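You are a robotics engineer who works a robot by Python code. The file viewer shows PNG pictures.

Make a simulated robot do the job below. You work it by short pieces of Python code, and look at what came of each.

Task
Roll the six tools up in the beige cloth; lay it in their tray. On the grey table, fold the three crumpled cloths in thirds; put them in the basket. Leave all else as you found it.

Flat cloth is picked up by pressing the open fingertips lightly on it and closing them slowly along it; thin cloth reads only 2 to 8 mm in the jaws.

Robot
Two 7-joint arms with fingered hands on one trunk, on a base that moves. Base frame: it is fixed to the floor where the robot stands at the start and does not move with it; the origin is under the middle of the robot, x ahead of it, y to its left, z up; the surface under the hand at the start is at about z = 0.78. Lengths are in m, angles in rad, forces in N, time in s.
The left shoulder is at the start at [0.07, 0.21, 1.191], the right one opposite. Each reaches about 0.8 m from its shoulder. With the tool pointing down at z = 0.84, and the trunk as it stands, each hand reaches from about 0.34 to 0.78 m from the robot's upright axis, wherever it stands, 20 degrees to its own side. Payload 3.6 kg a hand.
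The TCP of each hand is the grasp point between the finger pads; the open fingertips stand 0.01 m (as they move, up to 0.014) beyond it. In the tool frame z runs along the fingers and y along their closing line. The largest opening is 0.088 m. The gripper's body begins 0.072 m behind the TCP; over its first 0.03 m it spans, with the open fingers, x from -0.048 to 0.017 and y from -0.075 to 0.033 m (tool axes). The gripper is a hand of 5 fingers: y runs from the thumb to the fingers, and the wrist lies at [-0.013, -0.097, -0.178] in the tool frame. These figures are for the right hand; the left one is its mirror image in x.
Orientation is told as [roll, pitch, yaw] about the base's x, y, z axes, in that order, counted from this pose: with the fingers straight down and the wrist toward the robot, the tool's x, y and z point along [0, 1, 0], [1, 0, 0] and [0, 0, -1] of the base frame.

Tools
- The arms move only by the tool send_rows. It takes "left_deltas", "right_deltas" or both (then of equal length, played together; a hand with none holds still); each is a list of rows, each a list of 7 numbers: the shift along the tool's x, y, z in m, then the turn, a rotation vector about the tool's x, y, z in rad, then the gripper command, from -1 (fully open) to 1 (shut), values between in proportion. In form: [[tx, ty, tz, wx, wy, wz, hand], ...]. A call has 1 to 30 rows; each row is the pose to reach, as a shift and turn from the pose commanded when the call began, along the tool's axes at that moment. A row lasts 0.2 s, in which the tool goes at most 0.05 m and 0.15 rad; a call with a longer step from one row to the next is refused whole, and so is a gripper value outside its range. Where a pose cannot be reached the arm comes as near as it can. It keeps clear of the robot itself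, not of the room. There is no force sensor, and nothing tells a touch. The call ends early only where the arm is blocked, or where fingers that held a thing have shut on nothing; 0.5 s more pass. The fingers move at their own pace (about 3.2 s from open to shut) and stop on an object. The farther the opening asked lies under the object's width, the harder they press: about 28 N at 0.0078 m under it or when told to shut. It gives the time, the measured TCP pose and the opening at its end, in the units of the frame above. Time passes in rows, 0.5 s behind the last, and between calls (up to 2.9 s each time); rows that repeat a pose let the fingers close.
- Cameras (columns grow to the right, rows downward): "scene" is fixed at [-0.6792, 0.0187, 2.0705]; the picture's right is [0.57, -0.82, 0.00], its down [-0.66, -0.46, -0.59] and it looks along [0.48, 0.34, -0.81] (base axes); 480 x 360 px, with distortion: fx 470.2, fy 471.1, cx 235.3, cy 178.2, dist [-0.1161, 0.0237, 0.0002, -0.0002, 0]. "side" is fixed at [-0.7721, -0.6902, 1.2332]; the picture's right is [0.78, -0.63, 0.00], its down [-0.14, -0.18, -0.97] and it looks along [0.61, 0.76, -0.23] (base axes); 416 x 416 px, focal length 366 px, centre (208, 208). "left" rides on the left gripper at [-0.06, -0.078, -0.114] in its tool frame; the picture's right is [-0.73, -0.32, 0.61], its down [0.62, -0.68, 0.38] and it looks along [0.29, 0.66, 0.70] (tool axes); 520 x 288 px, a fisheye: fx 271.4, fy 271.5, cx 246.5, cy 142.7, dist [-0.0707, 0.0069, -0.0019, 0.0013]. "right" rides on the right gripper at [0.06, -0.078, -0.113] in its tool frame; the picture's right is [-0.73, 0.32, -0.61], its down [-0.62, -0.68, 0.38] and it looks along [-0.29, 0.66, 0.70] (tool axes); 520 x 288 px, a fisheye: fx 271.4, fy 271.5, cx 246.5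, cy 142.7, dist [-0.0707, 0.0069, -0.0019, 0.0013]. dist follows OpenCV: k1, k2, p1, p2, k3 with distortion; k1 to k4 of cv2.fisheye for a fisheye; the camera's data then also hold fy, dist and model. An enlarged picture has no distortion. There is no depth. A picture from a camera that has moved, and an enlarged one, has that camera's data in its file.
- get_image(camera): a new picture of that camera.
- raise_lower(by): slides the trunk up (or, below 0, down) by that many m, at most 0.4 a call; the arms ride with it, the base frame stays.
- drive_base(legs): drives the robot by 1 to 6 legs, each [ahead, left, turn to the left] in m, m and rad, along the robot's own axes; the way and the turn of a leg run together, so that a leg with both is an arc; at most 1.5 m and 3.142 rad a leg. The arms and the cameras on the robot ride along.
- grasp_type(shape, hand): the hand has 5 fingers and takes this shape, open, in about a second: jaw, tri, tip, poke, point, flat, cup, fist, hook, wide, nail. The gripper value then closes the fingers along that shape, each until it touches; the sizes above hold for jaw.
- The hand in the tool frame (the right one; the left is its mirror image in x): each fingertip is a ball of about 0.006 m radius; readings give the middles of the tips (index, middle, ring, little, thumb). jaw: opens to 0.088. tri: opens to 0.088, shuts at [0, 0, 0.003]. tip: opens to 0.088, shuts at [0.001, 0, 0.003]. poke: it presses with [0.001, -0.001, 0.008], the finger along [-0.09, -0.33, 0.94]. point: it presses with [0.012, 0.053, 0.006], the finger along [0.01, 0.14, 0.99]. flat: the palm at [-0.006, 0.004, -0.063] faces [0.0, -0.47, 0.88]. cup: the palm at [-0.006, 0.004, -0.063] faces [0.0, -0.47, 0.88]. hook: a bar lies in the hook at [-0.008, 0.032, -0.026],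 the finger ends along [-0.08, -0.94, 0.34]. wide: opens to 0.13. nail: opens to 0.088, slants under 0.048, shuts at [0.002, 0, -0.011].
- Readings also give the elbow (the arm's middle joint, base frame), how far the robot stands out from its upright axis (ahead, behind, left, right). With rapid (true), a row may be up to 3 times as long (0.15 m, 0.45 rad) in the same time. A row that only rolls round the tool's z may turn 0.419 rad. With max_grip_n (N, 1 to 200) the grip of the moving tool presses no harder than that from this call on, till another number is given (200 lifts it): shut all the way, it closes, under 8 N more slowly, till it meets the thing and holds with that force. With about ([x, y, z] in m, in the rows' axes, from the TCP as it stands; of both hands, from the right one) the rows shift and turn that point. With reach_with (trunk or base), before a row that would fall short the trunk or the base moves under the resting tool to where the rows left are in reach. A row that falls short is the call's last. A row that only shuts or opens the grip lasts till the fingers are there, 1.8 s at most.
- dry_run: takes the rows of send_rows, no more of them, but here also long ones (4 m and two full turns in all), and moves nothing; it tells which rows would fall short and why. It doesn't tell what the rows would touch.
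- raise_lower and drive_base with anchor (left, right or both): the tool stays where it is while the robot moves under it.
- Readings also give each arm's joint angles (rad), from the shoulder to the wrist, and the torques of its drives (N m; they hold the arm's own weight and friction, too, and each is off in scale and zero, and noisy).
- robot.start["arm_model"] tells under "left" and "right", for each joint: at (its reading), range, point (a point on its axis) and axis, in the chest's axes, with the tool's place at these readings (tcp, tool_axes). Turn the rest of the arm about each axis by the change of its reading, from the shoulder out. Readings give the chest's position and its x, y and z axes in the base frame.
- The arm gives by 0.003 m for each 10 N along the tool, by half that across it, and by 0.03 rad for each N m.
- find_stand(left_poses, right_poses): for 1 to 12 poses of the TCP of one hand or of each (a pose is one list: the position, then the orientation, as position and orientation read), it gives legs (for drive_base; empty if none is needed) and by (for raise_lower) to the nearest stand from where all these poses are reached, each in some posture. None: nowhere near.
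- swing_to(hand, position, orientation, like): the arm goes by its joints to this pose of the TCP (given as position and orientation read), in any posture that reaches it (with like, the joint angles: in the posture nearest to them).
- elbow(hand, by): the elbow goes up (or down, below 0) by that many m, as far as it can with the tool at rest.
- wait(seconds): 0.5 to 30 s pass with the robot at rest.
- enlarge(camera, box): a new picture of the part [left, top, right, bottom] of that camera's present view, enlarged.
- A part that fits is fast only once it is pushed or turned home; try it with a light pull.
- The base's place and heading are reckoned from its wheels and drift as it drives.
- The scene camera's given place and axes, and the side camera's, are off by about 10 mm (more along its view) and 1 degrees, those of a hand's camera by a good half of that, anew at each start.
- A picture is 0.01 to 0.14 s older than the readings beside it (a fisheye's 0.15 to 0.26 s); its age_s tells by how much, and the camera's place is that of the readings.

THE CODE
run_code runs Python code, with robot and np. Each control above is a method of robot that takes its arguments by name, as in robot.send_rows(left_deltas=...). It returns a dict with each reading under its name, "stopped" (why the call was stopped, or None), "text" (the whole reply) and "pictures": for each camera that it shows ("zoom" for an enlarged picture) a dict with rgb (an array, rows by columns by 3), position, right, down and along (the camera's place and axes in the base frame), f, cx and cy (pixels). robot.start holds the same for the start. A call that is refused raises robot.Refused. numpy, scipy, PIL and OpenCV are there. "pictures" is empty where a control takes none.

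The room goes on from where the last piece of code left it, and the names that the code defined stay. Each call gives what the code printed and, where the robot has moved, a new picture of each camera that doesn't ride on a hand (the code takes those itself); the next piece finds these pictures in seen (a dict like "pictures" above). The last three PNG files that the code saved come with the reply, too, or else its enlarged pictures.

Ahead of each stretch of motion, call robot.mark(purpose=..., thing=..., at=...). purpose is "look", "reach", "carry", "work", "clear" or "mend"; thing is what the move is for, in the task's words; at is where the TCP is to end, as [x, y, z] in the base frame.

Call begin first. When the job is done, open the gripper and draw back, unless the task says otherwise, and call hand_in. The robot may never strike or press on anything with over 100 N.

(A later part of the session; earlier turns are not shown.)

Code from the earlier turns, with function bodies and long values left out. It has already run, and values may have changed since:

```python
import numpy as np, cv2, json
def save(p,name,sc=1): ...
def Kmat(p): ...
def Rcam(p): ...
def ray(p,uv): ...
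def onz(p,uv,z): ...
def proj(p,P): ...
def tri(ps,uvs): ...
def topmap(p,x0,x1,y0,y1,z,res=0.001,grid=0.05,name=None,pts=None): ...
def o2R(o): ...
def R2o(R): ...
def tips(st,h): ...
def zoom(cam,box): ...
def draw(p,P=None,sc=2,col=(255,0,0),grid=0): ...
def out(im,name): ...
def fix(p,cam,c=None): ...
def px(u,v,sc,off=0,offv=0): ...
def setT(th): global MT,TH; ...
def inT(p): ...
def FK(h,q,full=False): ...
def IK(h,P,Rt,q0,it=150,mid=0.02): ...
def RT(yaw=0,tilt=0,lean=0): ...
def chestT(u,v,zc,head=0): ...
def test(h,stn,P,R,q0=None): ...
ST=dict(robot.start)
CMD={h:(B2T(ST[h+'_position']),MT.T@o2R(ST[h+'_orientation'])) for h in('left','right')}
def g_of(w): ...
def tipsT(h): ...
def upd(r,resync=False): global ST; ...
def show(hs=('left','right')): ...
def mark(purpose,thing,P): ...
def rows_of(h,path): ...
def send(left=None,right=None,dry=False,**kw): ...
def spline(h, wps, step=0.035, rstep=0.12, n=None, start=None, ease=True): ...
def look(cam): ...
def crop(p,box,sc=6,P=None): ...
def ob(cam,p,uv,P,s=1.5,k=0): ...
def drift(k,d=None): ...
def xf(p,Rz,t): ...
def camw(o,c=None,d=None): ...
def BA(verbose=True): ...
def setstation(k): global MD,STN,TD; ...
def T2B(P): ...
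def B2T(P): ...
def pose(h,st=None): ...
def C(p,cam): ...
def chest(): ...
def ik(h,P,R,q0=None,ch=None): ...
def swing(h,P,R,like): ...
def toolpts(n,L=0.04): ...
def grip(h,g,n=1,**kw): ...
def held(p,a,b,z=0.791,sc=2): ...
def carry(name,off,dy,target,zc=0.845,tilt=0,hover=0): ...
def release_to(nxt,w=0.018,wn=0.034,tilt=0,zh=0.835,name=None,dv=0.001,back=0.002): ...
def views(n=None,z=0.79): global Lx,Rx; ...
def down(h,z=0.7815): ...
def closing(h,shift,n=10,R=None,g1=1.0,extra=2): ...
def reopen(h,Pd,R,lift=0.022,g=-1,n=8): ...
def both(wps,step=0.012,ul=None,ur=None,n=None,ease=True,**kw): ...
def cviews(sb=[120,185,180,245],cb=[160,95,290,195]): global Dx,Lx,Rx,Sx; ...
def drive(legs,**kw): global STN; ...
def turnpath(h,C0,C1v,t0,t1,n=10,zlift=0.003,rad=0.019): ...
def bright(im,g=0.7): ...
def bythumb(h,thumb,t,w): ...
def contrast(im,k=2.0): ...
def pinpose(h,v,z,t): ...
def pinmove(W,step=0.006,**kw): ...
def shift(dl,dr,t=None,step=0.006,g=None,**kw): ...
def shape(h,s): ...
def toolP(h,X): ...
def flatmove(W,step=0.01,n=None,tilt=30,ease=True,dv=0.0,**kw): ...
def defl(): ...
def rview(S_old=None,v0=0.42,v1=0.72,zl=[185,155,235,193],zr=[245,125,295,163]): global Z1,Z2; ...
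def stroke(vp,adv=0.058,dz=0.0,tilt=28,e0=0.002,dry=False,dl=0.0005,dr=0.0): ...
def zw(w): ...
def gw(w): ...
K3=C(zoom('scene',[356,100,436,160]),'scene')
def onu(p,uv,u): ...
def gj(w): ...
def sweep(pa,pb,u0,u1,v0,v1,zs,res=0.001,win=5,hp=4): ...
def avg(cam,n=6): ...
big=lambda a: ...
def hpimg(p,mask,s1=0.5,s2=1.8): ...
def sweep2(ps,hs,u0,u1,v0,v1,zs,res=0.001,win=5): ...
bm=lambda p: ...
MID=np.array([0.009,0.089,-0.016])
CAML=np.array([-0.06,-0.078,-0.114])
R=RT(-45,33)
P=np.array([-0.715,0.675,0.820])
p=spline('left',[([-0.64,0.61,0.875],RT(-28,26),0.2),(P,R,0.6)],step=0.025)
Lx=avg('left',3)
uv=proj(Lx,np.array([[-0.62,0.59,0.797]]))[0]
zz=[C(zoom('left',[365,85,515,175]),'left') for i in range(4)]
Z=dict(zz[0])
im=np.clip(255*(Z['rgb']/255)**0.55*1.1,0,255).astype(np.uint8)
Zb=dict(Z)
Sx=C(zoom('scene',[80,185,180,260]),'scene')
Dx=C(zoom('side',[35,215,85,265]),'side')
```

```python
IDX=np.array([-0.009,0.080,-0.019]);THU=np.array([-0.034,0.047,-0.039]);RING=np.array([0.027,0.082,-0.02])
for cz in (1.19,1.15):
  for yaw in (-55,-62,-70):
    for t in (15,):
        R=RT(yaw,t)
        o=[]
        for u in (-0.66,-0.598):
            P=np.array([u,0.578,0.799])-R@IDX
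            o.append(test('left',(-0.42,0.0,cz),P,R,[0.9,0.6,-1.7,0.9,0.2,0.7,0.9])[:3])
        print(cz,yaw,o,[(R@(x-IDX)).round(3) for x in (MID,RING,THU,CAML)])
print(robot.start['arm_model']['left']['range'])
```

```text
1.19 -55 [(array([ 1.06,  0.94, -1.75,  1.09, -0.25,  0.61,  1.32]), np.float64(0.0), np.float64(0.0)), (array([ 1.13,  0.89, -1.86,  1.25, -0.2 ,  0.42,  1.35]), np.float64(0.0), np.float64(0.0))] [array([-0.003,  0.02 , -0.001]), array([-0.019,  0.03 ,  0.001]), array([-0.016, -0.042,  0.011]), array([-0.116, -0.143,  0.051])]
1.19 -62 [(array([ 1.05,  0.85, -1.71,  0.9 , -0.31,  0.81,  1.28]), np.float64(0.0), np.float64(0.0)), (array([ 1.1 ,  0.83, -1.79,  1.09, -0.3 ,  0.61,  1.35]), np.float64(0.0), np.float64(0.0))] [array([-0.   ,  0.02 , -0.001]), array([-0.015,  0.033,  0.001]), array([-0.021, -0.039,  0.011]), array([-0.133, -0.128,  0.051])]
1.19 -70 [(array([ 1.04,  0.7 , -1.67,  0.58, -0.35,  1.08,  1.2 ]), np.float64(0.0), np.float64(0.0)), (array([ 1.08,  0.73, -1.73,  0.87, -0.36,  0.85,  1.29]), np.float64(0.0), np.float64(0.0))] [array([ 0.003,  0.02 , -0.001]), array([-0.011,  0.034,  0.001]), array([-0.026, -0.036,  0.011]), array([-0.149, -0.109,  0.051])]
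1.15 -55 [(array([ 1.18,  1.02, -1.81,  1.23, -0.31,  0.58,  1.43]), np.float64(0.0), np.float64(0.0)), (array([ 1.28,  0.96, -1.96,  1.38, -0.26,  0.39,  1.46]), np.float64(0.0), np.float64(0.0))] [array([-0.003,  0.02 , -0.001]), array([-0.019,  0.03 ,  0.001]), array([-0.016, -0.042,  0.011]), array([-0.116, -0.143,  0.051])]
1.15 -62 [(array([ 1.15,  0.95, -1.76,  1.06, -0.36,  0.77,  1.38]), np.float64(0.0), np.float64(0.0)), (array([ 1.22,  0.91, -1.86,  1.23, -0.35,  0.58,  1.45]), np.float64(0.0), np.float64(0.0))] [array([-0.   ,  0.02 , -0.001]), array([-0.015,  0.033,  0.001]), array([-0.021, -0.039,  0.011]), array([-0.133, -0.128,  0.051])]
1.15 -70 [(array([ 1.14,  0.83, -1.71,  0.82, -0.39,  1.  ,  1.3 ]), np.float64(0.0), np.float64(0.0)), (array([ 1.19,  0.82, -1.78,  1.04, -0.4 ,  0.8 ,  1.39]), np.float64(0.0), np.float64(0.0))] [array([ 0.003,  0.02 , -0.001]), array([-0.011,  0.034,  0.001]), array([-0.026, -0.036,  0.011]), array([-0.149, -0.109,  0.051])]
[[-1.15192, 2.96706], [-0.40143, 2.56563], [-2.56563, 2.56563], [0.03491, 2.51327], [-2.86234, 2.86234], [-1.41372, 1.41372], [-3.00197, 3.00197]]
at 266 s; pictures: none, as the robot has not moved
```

```python
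mark('mend','rolling pin in the beige roll',np.array([-0.645,0.578,0.80])-RT(-68,15)@IDX)
r=upd(robot.raise_lower(by=-0.085,anchor='both'),True);print(r.get('stopped'))
shape('left','flat');shape('right','flat')
R=RT(-68,15);P=np.array([-0.642,0.578,0.7995])-R@IDX
p=spline('left',[(P+[-0.012,0.0,0.035],R,-1),(P,R,-1)],step=0.02)
t=send(p,dry=True);print(t[:200])
if t.startswith('every'): r=send(p)
show();print(tipsT('left').round(4),ST['left_fingertips'])
Lx=avg('left',3);Sx=C(zoom('scene',[50,185,170,275]),'scene');Dx=C(zoom('side',[5,205,80,265]),'side')
out(draw(Lx,None,2.5),'a.png')
out(topmap(Sx,-0.74,-0.42,0.48,0.68,0.80,res=0.0003,grid=0.02),'b.png');out(draw(Dx,None,2),'c.png')
```

```text
None
every row is in reach
left fingertips at the last pose, as now bent (base frame): [[-0.415, 0.76, 0.802], [-0.407, 0.779, 0.8], [-0.416, 0.797, 0.802], [-0.438, 0.814, 0.807], [-0.452, 0.732, 0.812]]
left [-0.7116  0.5589  0.7609] err mm [ 0.9 -0.4  0.5] deg [ 0.3 -0.   0.3] w 0.0807 q [1.227, 0.724, -2.108, 0.805, 0.044, 0.887, 1.1] tq [10.7, 4.04, 2.1, -0.24, 0.29, 0.26, -0.06] elb [-0.82  0.29  1.09]
right [-0.3869  0.5554  0.8854] err mm [ 0.   0.  -0.4] deg [0. 0. 0.] w 0.0 q [0.522, 0.339, -0.855, 1.864, -0.099, -1.234, 0.855] tq [7.73, -0.25, 1.45, 6.54, -0.51, 0.29, 0.0] elb [-0.13  0.23  0.94]
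t 273.4 chest [-4.20e-01 -1.00e-03  1.19e+00] stopped None
[[-0.6398  0.5771  0.8023]
 [-0.6397  0.5985  0.8001]
 [-0.6538  0.612   0.8017]
 [-0.6795  0.6212  0.8069]
 [-0.666   0.5397  0.8115]] [[-0.0102, 0.0816, -0.0209], [0.0095, 0.0889, -0.0165], [0.0274, 0.0817, -0.02], [0.0457, 0.0635, -0.0303], [-0.0348, 0.0469, -0.0399]]
at 273 s; pictures: scene, side, a.png, b.png, c.png
```

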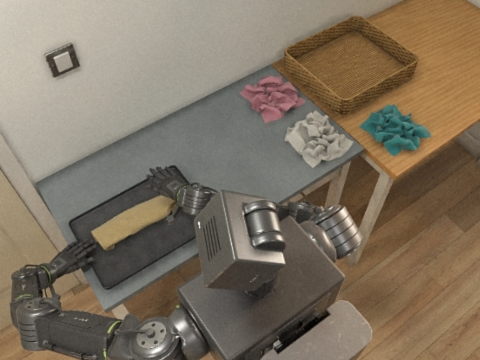

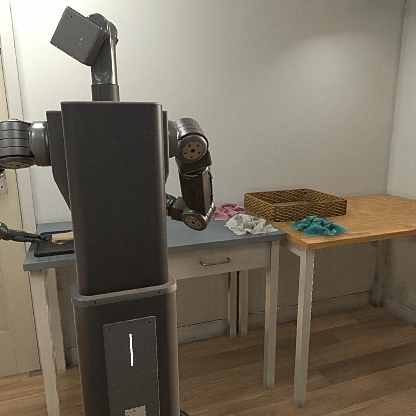

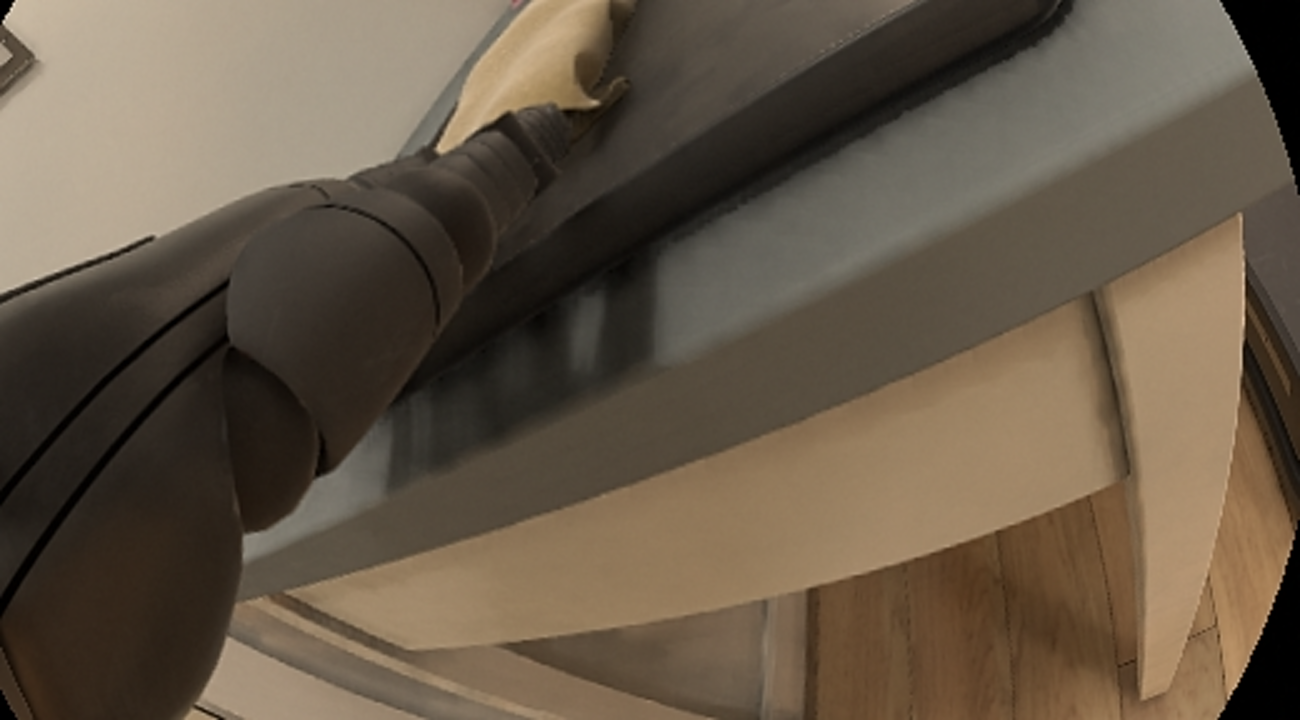

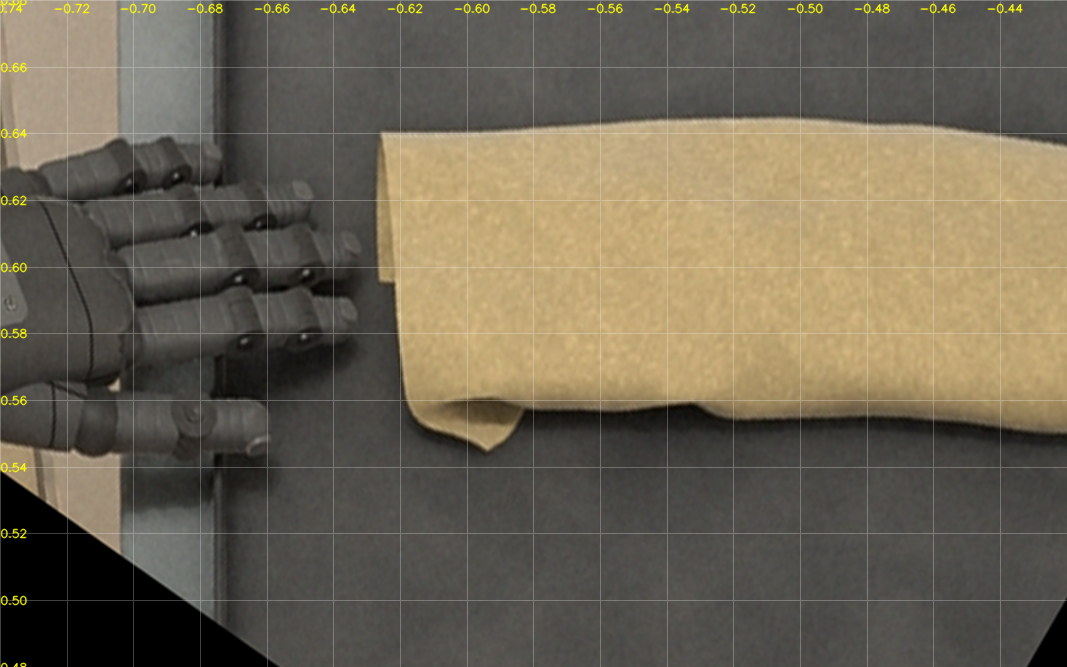

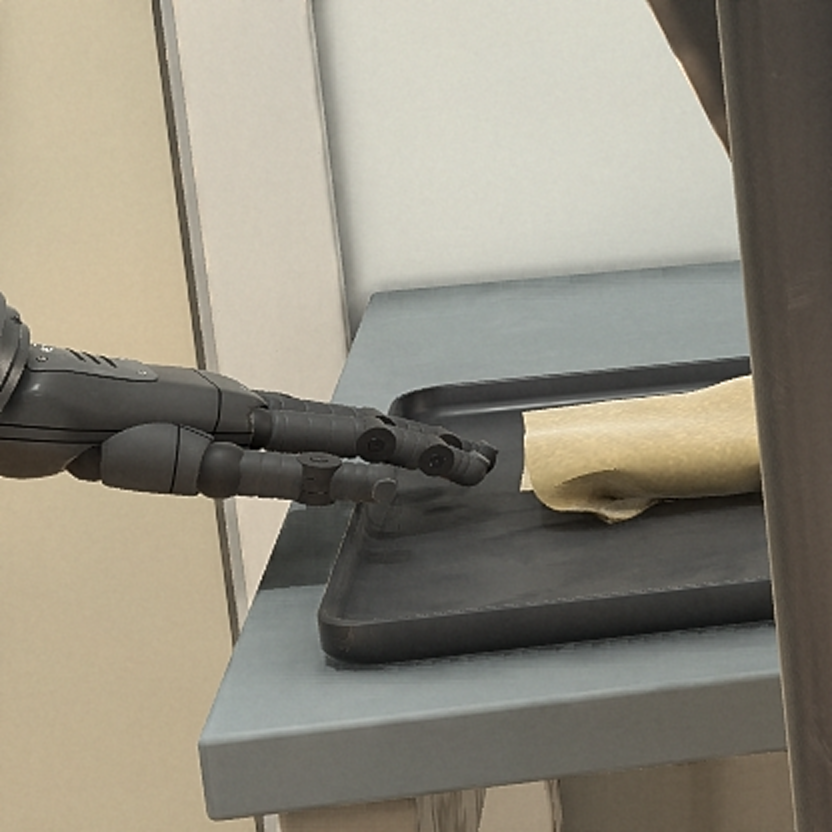

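```python
P0=CMD['left'][0].copy();R=CMD['left'][1]
mark('mend','rolling pin in the beige roll',P0+[0.042,-0.003,-0.006])
p=spline('left',[(P0+[0.012,-0.003,-0.0035],R,-1),(P0+[0.022,-0.003,-0.006],R,-1),(P0+[0.042,-0.003,-0.0065],R,-1)],step=0.005)
r=send(p);show(['left']);print(tipsT('left').round(4))
Sx=C(zoom('scene',[60,175,200,280]),'scene');Dx=C(zoom('side',[5,205,80,265]),'side');Rx=look('right')
out(draw(Rx,None,2),'a.png')
out(topmap(Sx,-0.72,-0.30,0.48,0.68,0.80,res=0.0003,grid=0.02),'b.png');out(draw(Dx,None,2),'c.png')
```

```text
left [-0.669   0.5564  0.7547] err mm [1.5 0.2 0.8] deg [ 0.3 -0.   0.3] w 0.0807 q [1.239, 0.712, -2.101, 0.937, 0.031, 0.749, 1.121] tq [10.55, 2.43, 2.1, -0.08, 0.32, 0.32, -0.07] elb [-0.81  0.29  1.1 ]
t 276.3 chest [-4.20e-01 -1.00e-03  1.19e+00] stopped None
[[-0.5976  0.5746  0.7981]
 [-0.5971  0.5961  0.7939]
 [-0.6112  0.6096  0.7954]
 [-0.6381  0.6192  0.8011]
 [-0.6234  0.5373  0.8053]]
at 277 s; pictures: scene, side, a.png, b.png, c.png
```

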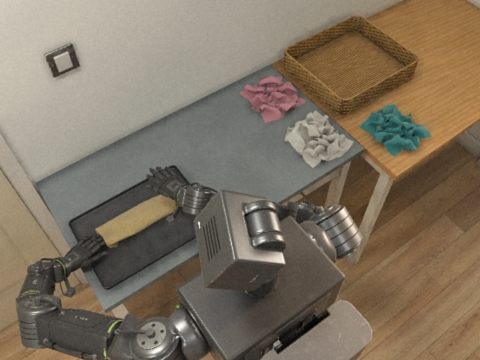

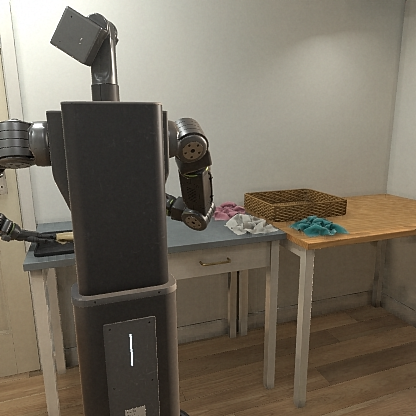

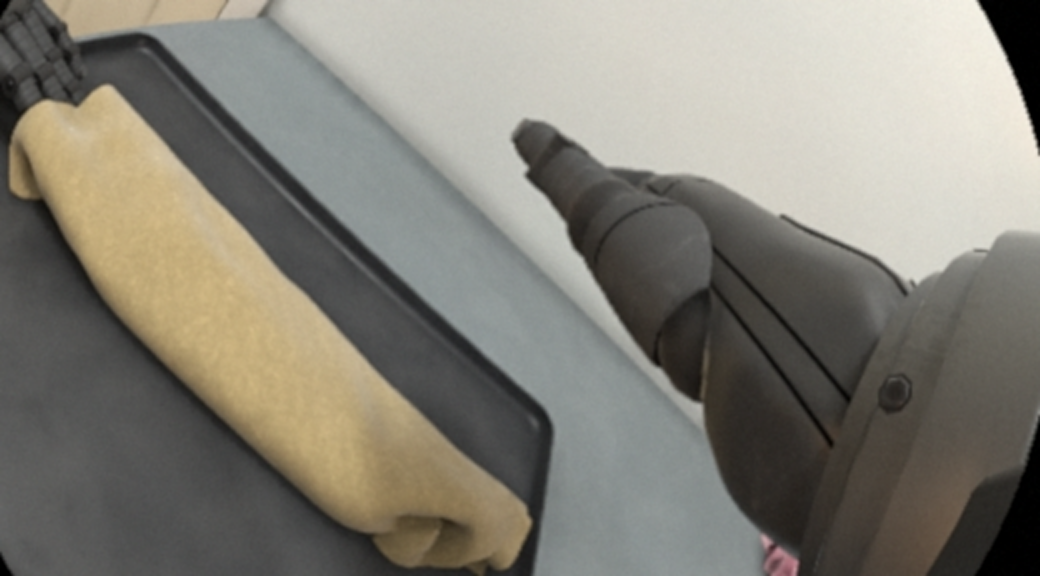

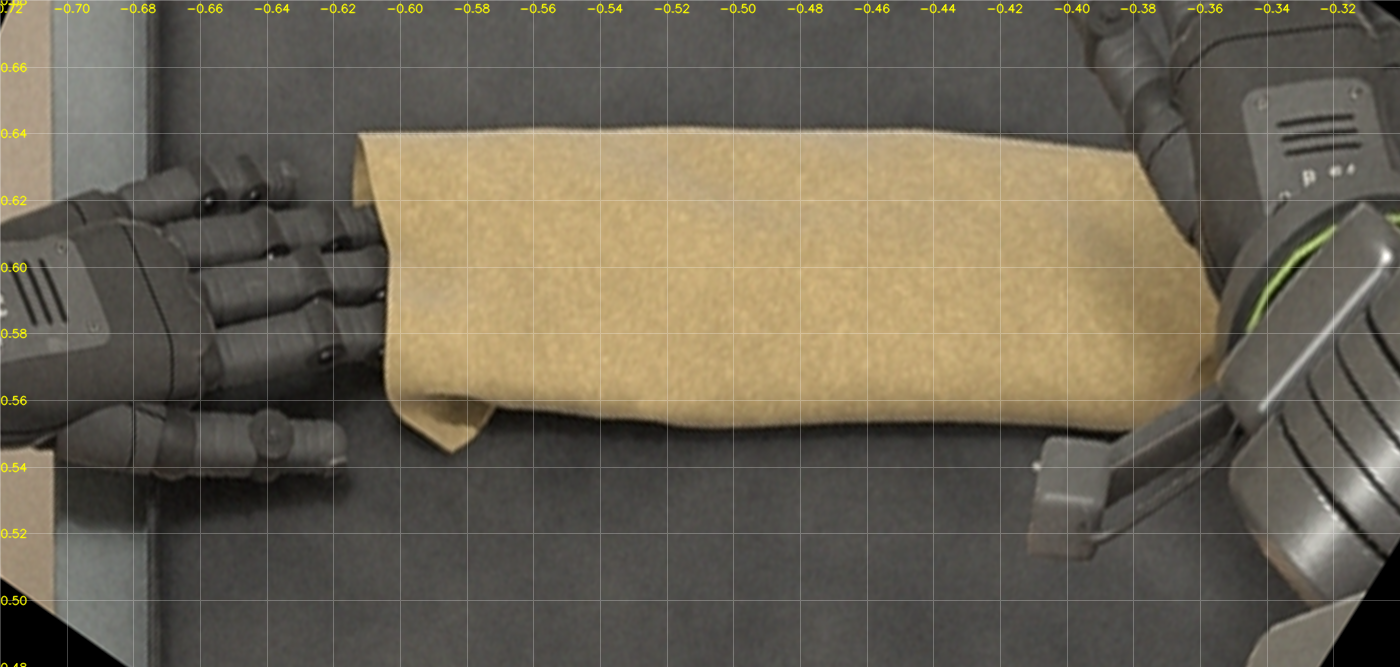

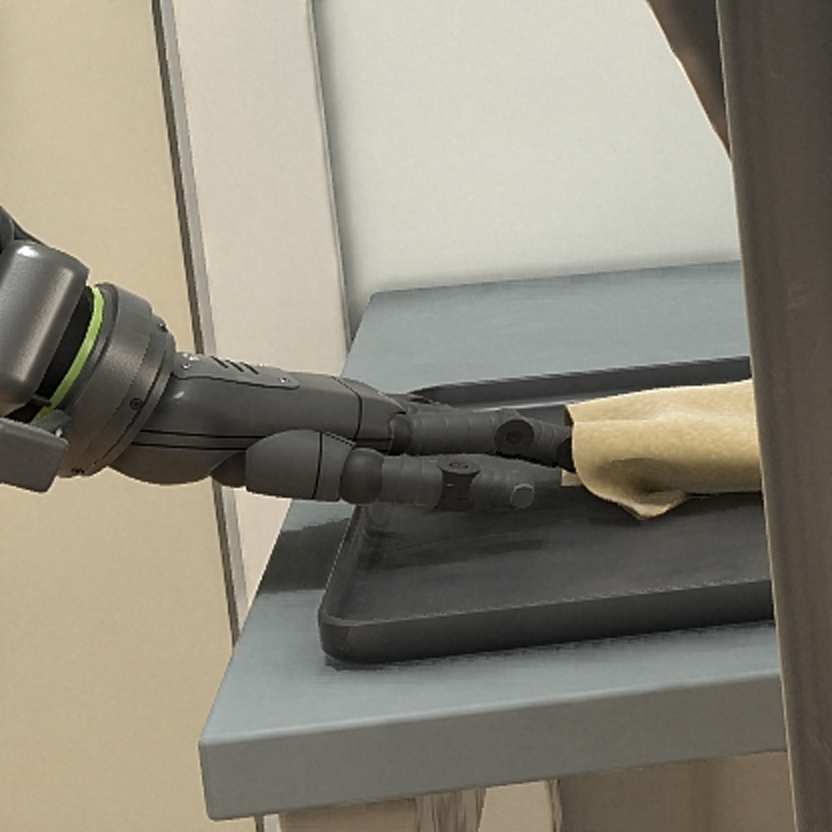

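```python
UL,UR=-0.55,-0.395
P0=CMD['left'][0].copy();R=CMD['left'][1]
mark('work','beige cloth roll with the six tools',[UL,0.535,0.7635])
pl=spline('left',[(P0+[-0.03,0,0.005],R,-1),(P0+[-0.035,0,0.05],RT(-62,17),-1),([-0.61,0.54,0.81],RT(-30,21),-1),([UL,0.535,0.79],RT(-7,23),-1),([UL,0.535,0.7635],RT(-7,23),-1)],step=0.018,rstep=0.11)
pr=spline('right',[([UR,0.535,0.80],RT(7,23),-1),([UR,0.535,0.7635],RT(7,23),-1)],n=12)
pr=[(CMD['right'][0],CMD['right'][1],-1)]*(len(pl)-len(pr))+pr
t=send(pl,pr,dry=True);print(len(pl),t[:200])
if t.startswith('every'): r=send(pl,pr)
show()
F0={h:np.array(ST[h+'_fingertips']) for h in ('left','right')}
cviews(sb=[25,200,90,265],cb=[75,170,205,270])
out(topmap(Sx,-0.69,-0.26,0.48,0.72,0.80,res=0.0003,grid=0.02),'c.png')
```

```text
19 every row is in reach
left fingertips at the last pose, as now bent (base frame): [[-0.305, 0.745, 0.817], [-0.318, 0.762, 0.814], [-0.337, 0.763, 0.815], [-0.364, 0.751, 0.817], [-0.3, 0.7, 0.819]]
r
left [-0.5483  0.5351  0.7644] err mm [1.7 0.1 0.9] deg [-0.   0.   0.2] w 0.0 q [0.585, 0.679, -1.265, 1.712, -0.307, -0.857, 1.438] tq [6.96, 3.94, 2.94, 3.47, -0.45, 0.18, -0.05] elb [-0.8   0.21  0.98]
right [-0.3943  0.5339  0.7631] err mm [ 0.7 -1.1 -0.4] deg [-0.   0.2  0. ] w 0.0807 q [0.337, 0.3, -0.925, 1.611, -0.428, -0.906, 1.089] tq [6.82, -0.77, 0.71, 7.33, -0.49, 0.19, 0.0] elb [-0.14  0.18  0.91]
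t 282.2 chest [-0.42  -0.002  1.19 ] stopped None
at 283 s; pictures: scene, side, a.png, b.png, c.png
```

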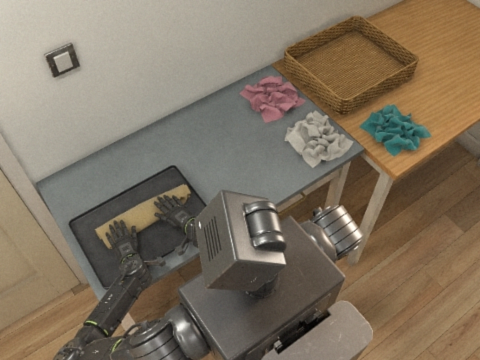

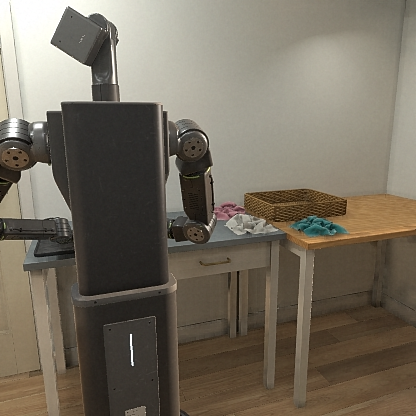

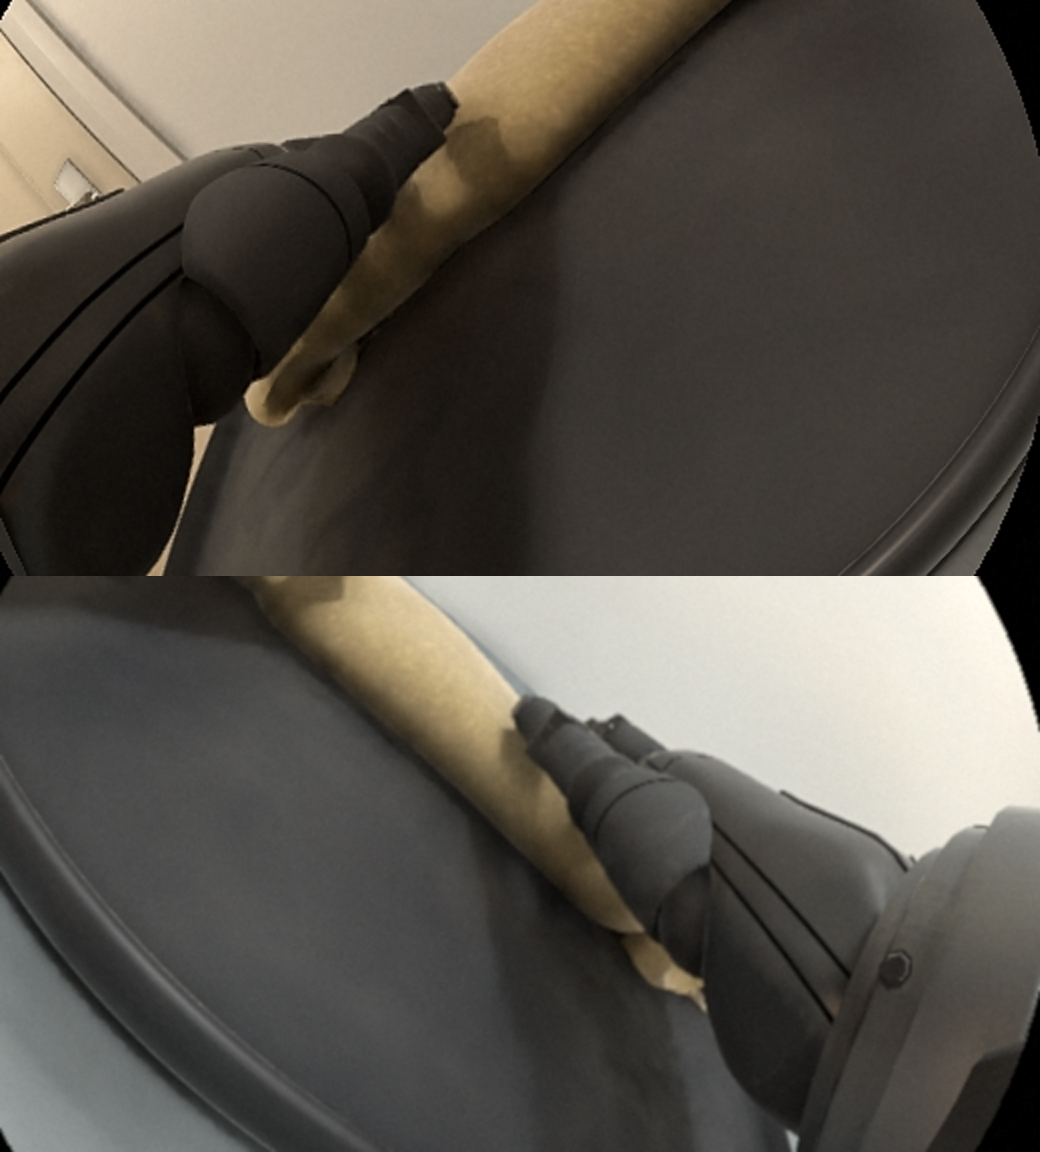

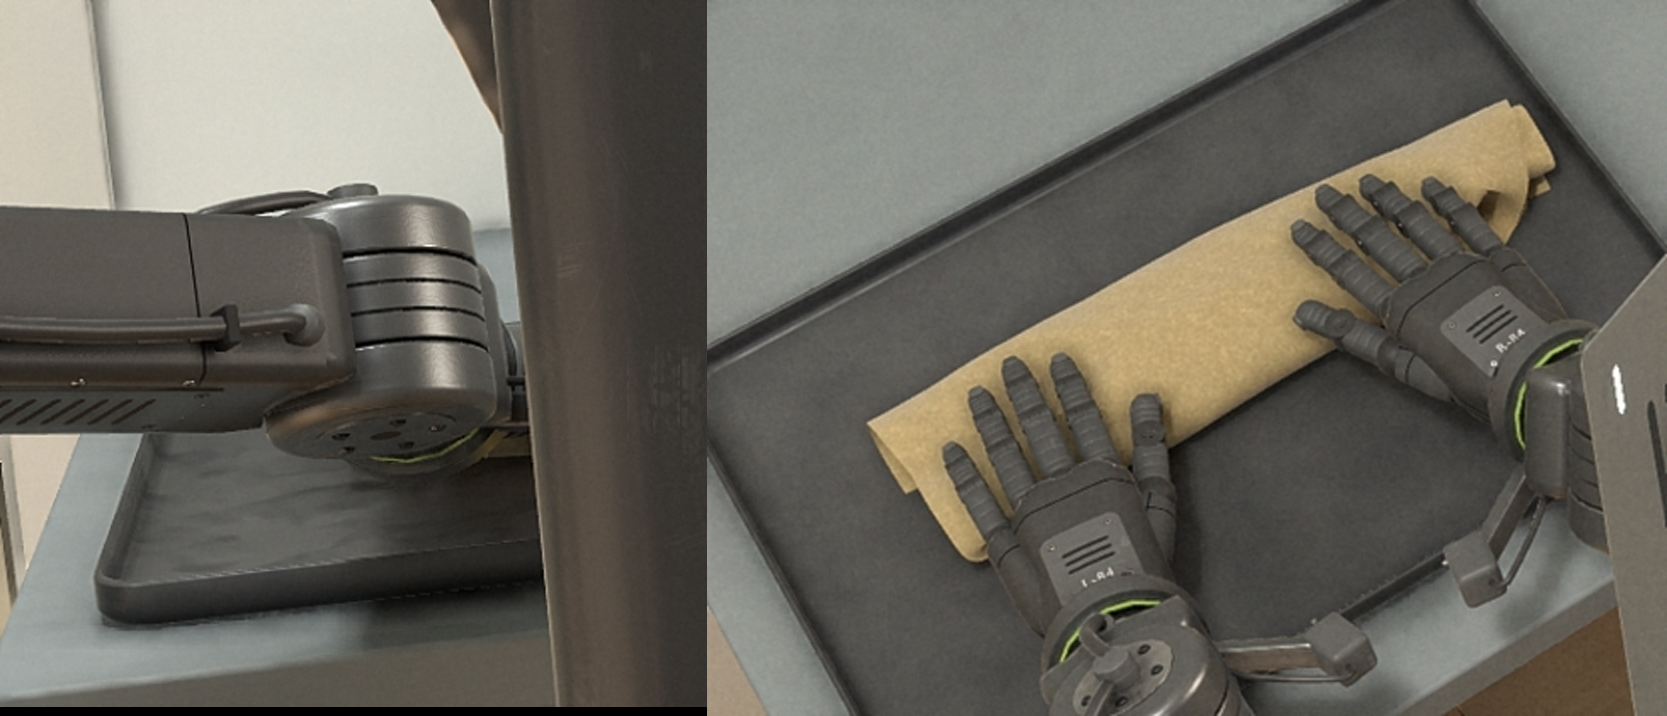

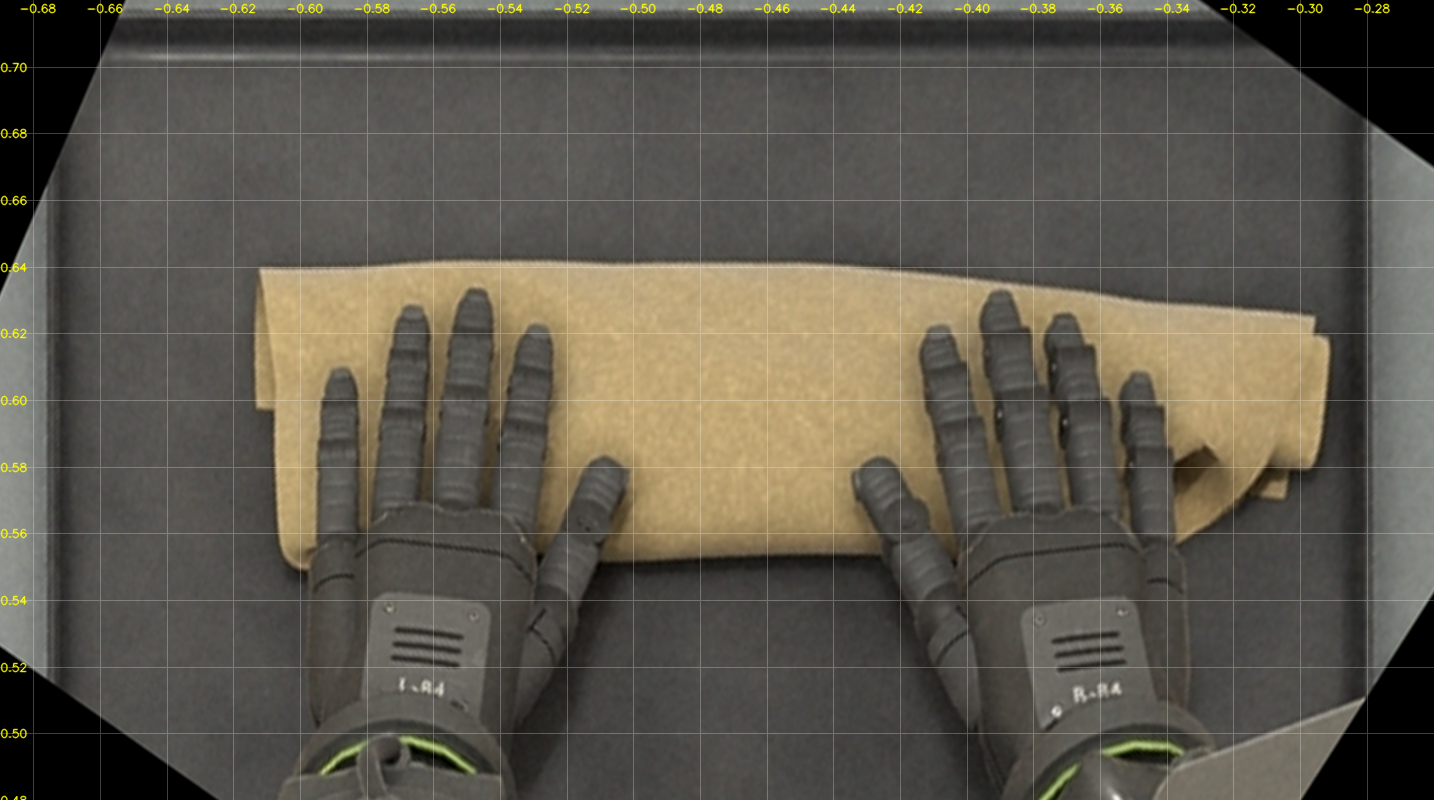

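```python
mark('work','beige cloth roll with the six tools',[UL,0.593,0.759])
pl=spline('left',[([UL,0.537,0.7620],RT(-7,23),-1),([UL,0.593,0.7590],RT(-7,23),-1)],n=13)
pr=spline('right',[([UR,0.537,0.7590],RT(7,23),-1),([UR,0.580,0.7570],RT(7,23),-1)],n=13)
r=send(pl,pr);show();defl()
cviews(sb=[25,200,90,265],cb=[70,160,205,265])
out(topmap(Sx,-0.69,-0.26,0.48,0.72,0.80,res=0.0003,grid=0.02),'c.png')
```

```text
left [-0.5489  0.5929  0.7609] err mm [ 1.1 -0.1  1.9] deg [ 0.1 -0.1  0.1] w 0.0 q [0.693, 0.579, -1.272, 1.473, -0.229, -0.728, 1.408] tq [8.49, 2.69, 2.46, 2.63, -0.21, 0.01, -0.18] elb [-0.78  0.24  0.99]
right [-0.3948  0.5788  0.7592] err mm [ 0.2 -1.2  2.2] deg [0.2 0.7 0.1] w 0.0 q [0.435, 0.241, -0.902, 1.422, -0.382, -0.803, 1.08] tq [5.79, -0.44, -0.49, 3.84, -0.09, -0.46, -0.36] elb [-0.16  0.21  0.92]
t 285.8 chest [-0.419 -0.003  1.19 ] stopped None
left finger lift mm [1.6 0.  0.  0.  0.1]
right finger lift mm [-2.  0.  0.  0. -0.]
at 286 s; pictures: scene, side, a.png, b.png, c.png
```

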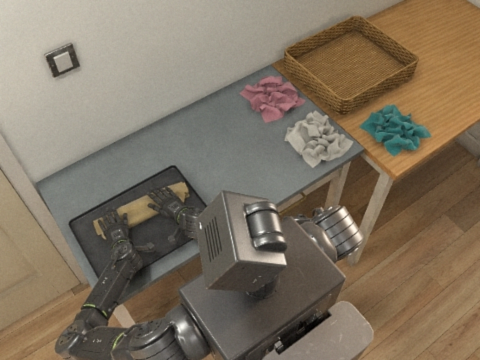

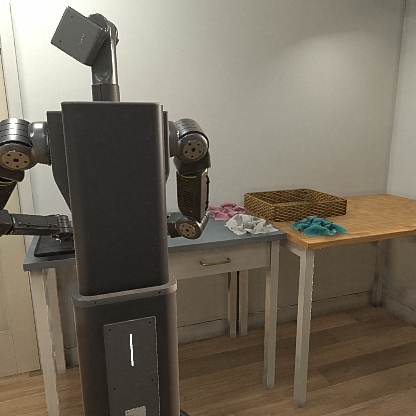

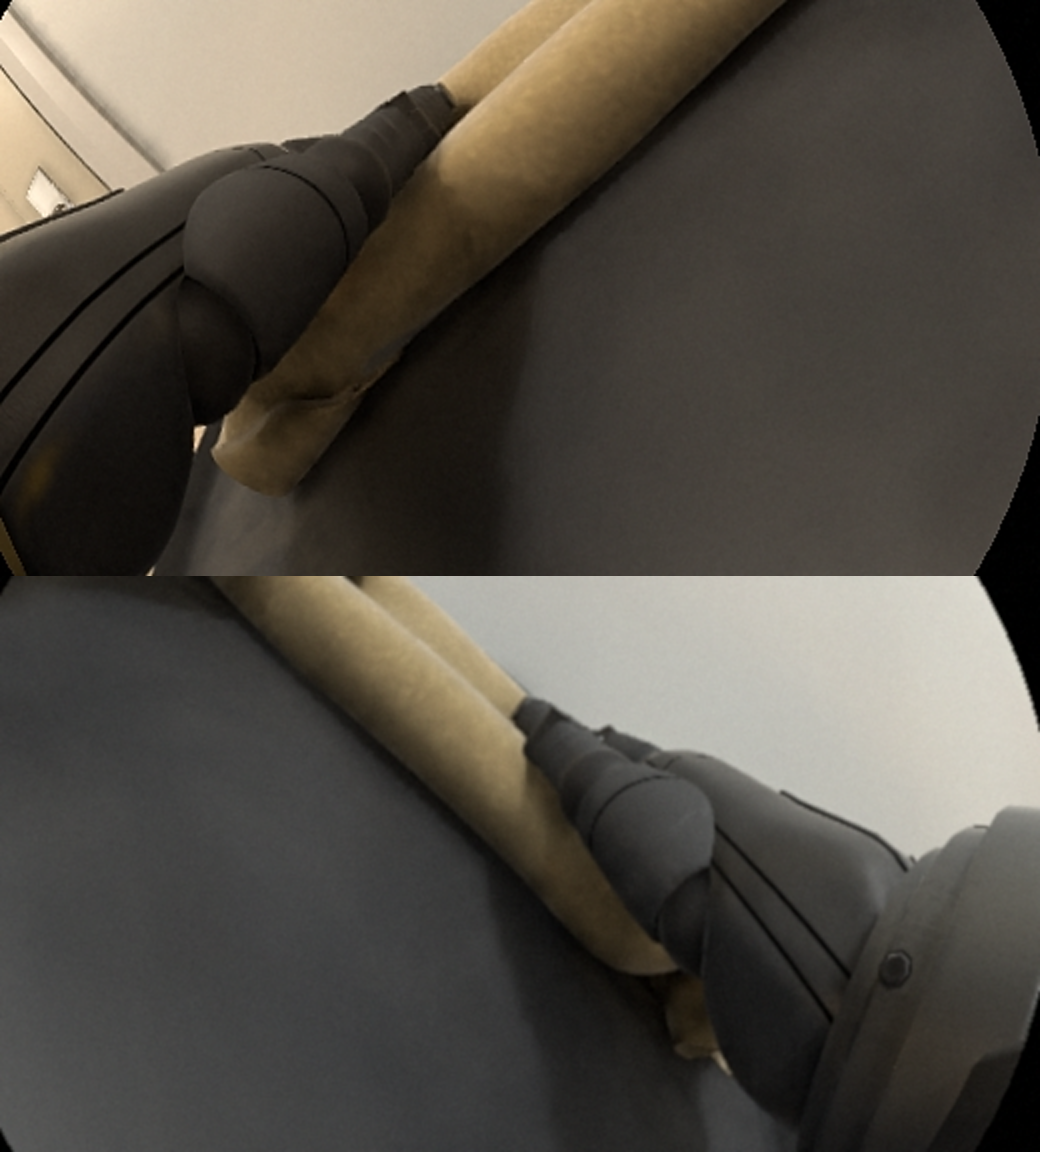

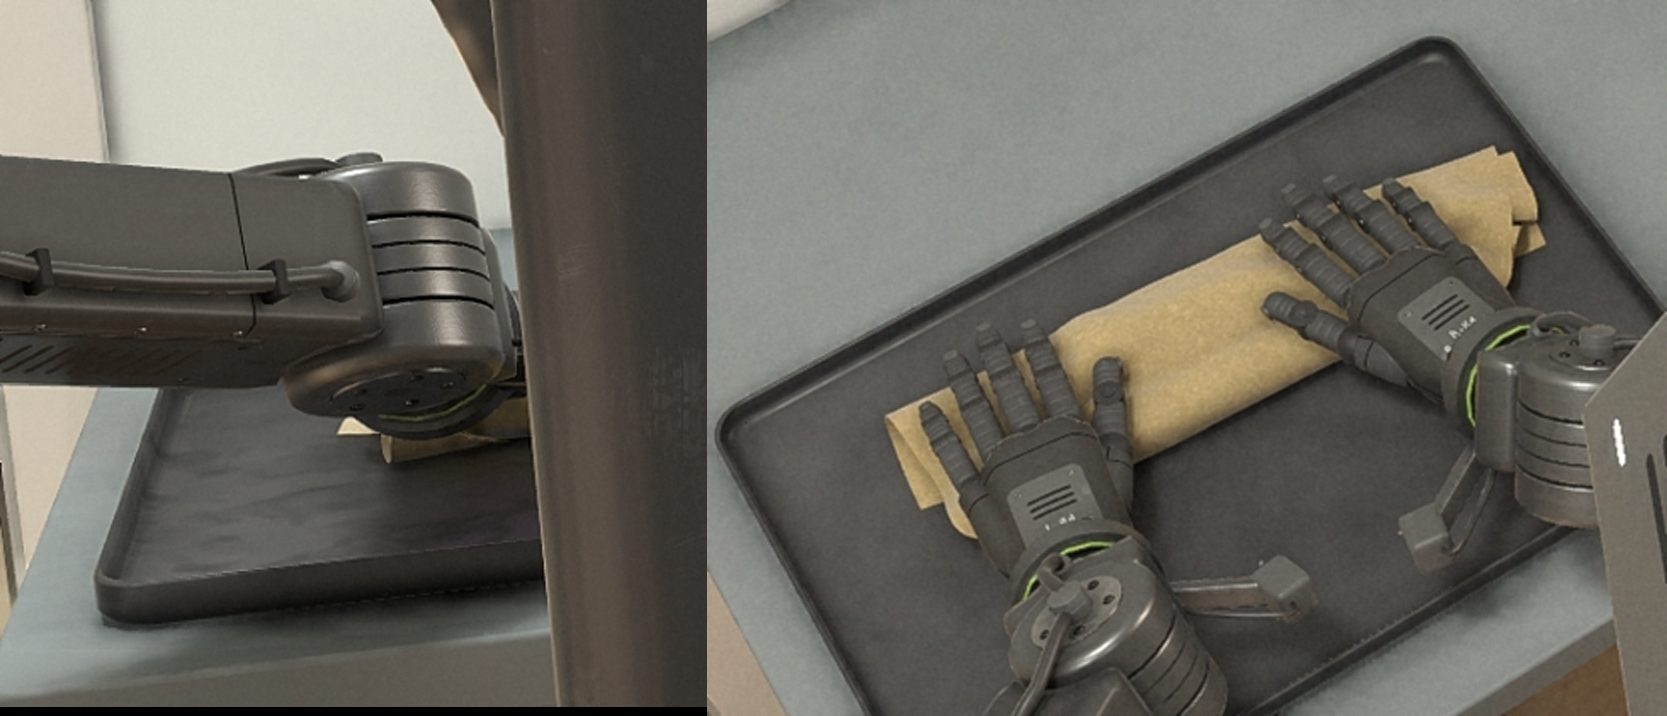

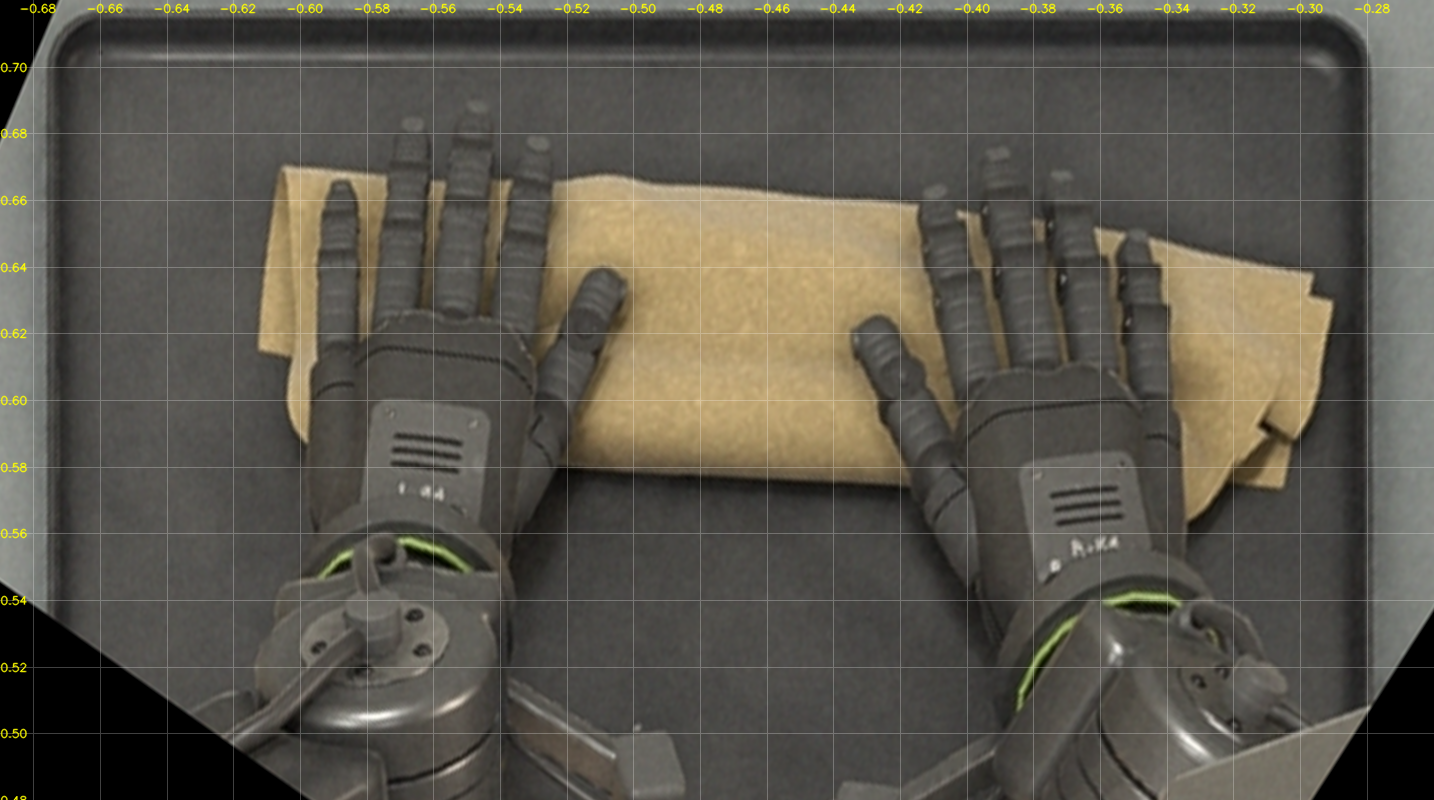

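```python
K2=C(zoom('scene',[275,100,365,172]),'scene');K1b=C(zoom('scene',[232,68,312,128]),'scene')
a=topmap(K2,0.04,0.34,0.38,0.68,0.782,res=0.0004,grid=0.02);b=topmap(K1b,0.04,0.34,0.64,0.94,0.782,res=0.0004,grid=0.02);c=topmap(K3,0.32,0.62,0.25,0.55,0.782,res=0.0004,grid=0.02)
out(np.hstack([a[:750,:750],b[:750,:750],c[:750,:750]]),'a.png')
UC=0.065
poses={'press':(0.10,0.43,0.79,-3),'edge60':(0.10,0.383,0.775,60),'edge60w':(0.15,0.383,0.775,70),'hang':(0.15,0.40,1.12,60),'hang45':(0.15,0.45,1.14,45),'far':(0.15,0.62,0.90,15),'rel1':(0.15,0.48,0.795,42),'rel2':(0.15,0.49,0.80,-10),'pink':(0.10,0.72,0.79,20)}
for bv,cz in((0,1.19),(-0.08,1.19),(-0.08,1.28),(-0.15,1.19),(-0.15,1.28)):
    print('base v',bv,'chest',cz)
    for n,(du,v,z,t) in poses.items():
        q,ep,er,el=test('left',(UC,bv,cz),[UC-du,v,z],RT(0,t),[0.3,0.4,-0.7,1.7,-0.3,-0.7,0.8])
        print('   ',n,q,ep,er,el)
```

```text
base v 0 chest 1.19
    press [ 0.76  0.71 -1.41  2.04  0.28 -1.36  1.38] 0.0 0.0 [-0.32  0.24  1.01]
    edge60 [-0.27  0.42 -0.82  1.71 -1.91 -0.98  2.09] 0.0 0.0 [-0.25  0.01  0.91]
    edge60w [-0.23  0.51 -0.85  1.58 -2.06 -1.17  2.35] 0.0 0.0 [-0.27  0.02  0.92]
    hang [-0.05  0.52 -0.55  2.46 -0.8  -1.07  0.84] 0.131 0.23 [-0.28  0.08  0.92]
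    hang45 [ 0.24 -0.35 -0.17  2.46 -0.31 -1.36 -0.23] 0.072 0.1 [-0.03  0.16  0.92]
    far [ 0.64  0.49 -0.71  1.7   0.19 -1.18  0.75] 0.0 0.0 [-0.27  0.25  0.98]
    rel1 [-0.22  0.32 -0.42  1.89 -1.02 -0.51  1.27] 0.0 0.0 [-0.23  0.03  0.9 ]
    rel2 [ 0.7   0.71 -1.09  1.83  0.53 -1.31  1.01] 0.0 0.0 [-0.32  0.24  1.01]
    pink [ 0.8   0.09 -0.74  0.78 -0.12 -0.58  0.84] 0.0 0.0 [-0.15  0.3   0.99]
base v -0.08 chest 1.19
    press [ 0.47  0.43 -0.82  1.75  0.2  -1.35  0.85] 0.0 0.0 [-0.25  0.14  0.94]
    edge60 [-0.09  0.35 -0.78  1.57 -1.83 -0.87  2.1 ] 0.0 0.0 [-0.23 -0.02  0.9 ]
    edge60w [-0.04  0.45 -0.83  1.44 -2.   -1.06  2.38] 0.0 0.0 [-0.26 -0.    0.9 ]
    hang [ 0.17  0.36 -0.39  2.46 -0.44 -1.05  0.6 ] 0.039 0.07 [-0.24  0.06  0.91]
    hang45 [ 0.42 -0.35 -0.03  2.4  -0.21 -1.36 -0.24] 0.0 0.0 [-0.04  0.13  0.94]
    far [ 0.85  0.36 -0.77  1.27  0.26 -0.99  0.67] 0.0 0.0 [-0.23  0.22  1.01]
    rel1 [ 0.02  0.26 -0.42  1.65 -0.89 -0.46  1.19] 0.0 0.0 [-0.21  0.02  0.89]
    rel2 [ 0.73  0.49 -0.91  1.47  0.53 -1.28  0.73] 0.0 0.0 [-0.27  0.19  0.99]
    pink [ 1.1  -0.26  1.45  0.23 -1.69 -0.12  0.23] 0.047 0.01 [-0.09  0.26  1.06]
base v -0.08 chest 1.28
    press [ 0.36  0.33 -0.79  1.49  0.07 -1.09  0.81] 0.0 0.0 [-0.22  0.11  1.01]
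    edge60 [ 0.07  0.25 -0.96  1.06 -1.94 -1.08  2.44] 0.0 0.0 [-0.2   0.03  0.98]
    edge60w [-0.03 -0.23  0.34  0.82 -0.43  1.13  0.09] 0.0 0.0 [-0.08  0.01  0.98]
    hang [-0.07  0.44 -0.43  2.42 -0.74 -0.8   0.92] 0.0 0.0 [-0.26 -0.01  1.  ]
    hang45 [ 0.3   0.46 -0.45  2.35 -0.24 -1.19  0.69] 0.0 0.0 [-0.27  0.1   1.02]
    far [ 0.76  0.28 -0.76  1.04  0.15 -0.75  0.69] 0.0 0.0 [-0.21  0.21  1.08]
    rel1 [ 0.03 -0.27  0.24  1.26 -1.07  0.2   0.75] 0.0 0.0 [-0.07  0.02  0.98]
    rel2 [ 0.62  0.37 -0.86  1.2   0.41 -1.05  0.65] 0.0 0.0 [-0.23  0.17  1.05]
    pink [ 0.97 -0.17  0.85  0.12 -1.78 -0.07  0.93] 0.087 0.02 [-0.11  0.25  1.12]
base v -0.15 chest 1.19
    press [ 0.64  0.35 -0.85  1.45  0.29 -1.23  0.77] 0.0 0.0 [-0.23  0.11  0.97]
    edge60 [ 0.09  0.29 -0.77  1.39 -1.78 -0.8   2.14] 0.0 0.0 [-0.21 -0.03  0.89]
    edge60w [-0.05 -0.25  0.22  1.24 -0.44  0.73  0.17] 0.0 0.0 [-0.07 -0.07  0.89]
    hang [ 0.36  0.42 -0.43  2.33 -0.37 -1.02  0.71] 0.0 0.0 [-0.26  0.04  0.93]
    hang45 [ 0.74  0.48 -0.51  2.13 -0.   -1.31  0.69] 0.0 0.0 [-0.27  0.12  1.  ]
    far [ 1.08  0.16 -0.78  0.69  0.36 -0.73  0.5 ] 0.0 0.0 [-0.17  0.2   1.07]
    rel1 [ 0.23  0.18 -0.4   1.38 -0.87 -0.38  1.17] 0.0 0.0 [-0.19  0.01  0.9 ]
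    rel2 [ 0.88  0.32 -0.89  1.05  0.58 -1.15  0.56] 0.0 0.0 [-0.22  0.16  1.02]
    pink [ 1.05 -0.3   0.86  0.42 -0.17 -0.26 -0.68] 0.114 0.2 [-0.07  0.19  1.06]
base v -0.15 chest 1.28
    press [ 0.57  0.24 -0.83  1.15  0.18 -0.96  0.74] 0.0 0.0 [-0.19  0.1   1.04]
    edge60 [ 0.27  0.16 -1.    0.8  -1.9  -1.04  2.55] 0.0 0.0 [-0.17  0.02  0.99]
    edge60w [ 0.33 -0.18  0.68  0.32 -0.71  1.28  0.03] 0.0 0.0 [-0.11  0.04  1.  ]
    hang [ 0.14  0.41 -0.44  2.2  -0.65 -0.76  0.92] 0.0 0.0 [-0.25 -0.02  1.  ]
    hang45 [ 0.48  0.45 -0.49  2.09 -0.19 -1.08  0.73] 0.0 0.0 [-0.26  0.07  1.04]
    far [ 1.2  -0.01 -2.05  0.14  1.5  -0.26  0.57] 0.01 0.01 [-0.11  0.2   1.16]
    rel1 [ 0.31 -0.29  0.42  0.92 -1.03  0.28  0.56] 0.0 0.0 [-0.07  0.04  1.01]
    rel2 [ 0.85  0.16 -0.85  0.64  0.52 -0.86  0.43] 0.0 0.0 [-0.17  0.16  1.09]
    pink [ 0.98 -0.21  0.97  0.21 -1.76 -0.04  0.78] 0.145 0.07 [-0.1   0.18  1.12]
at 286 s; pictures: none, as the robot has not moved
```

```python
out(a,'a.png');out(b,'b.png');out(c,'c.png')
```

```text
at 286 s; pictures: a.png, b.png, c.png
```

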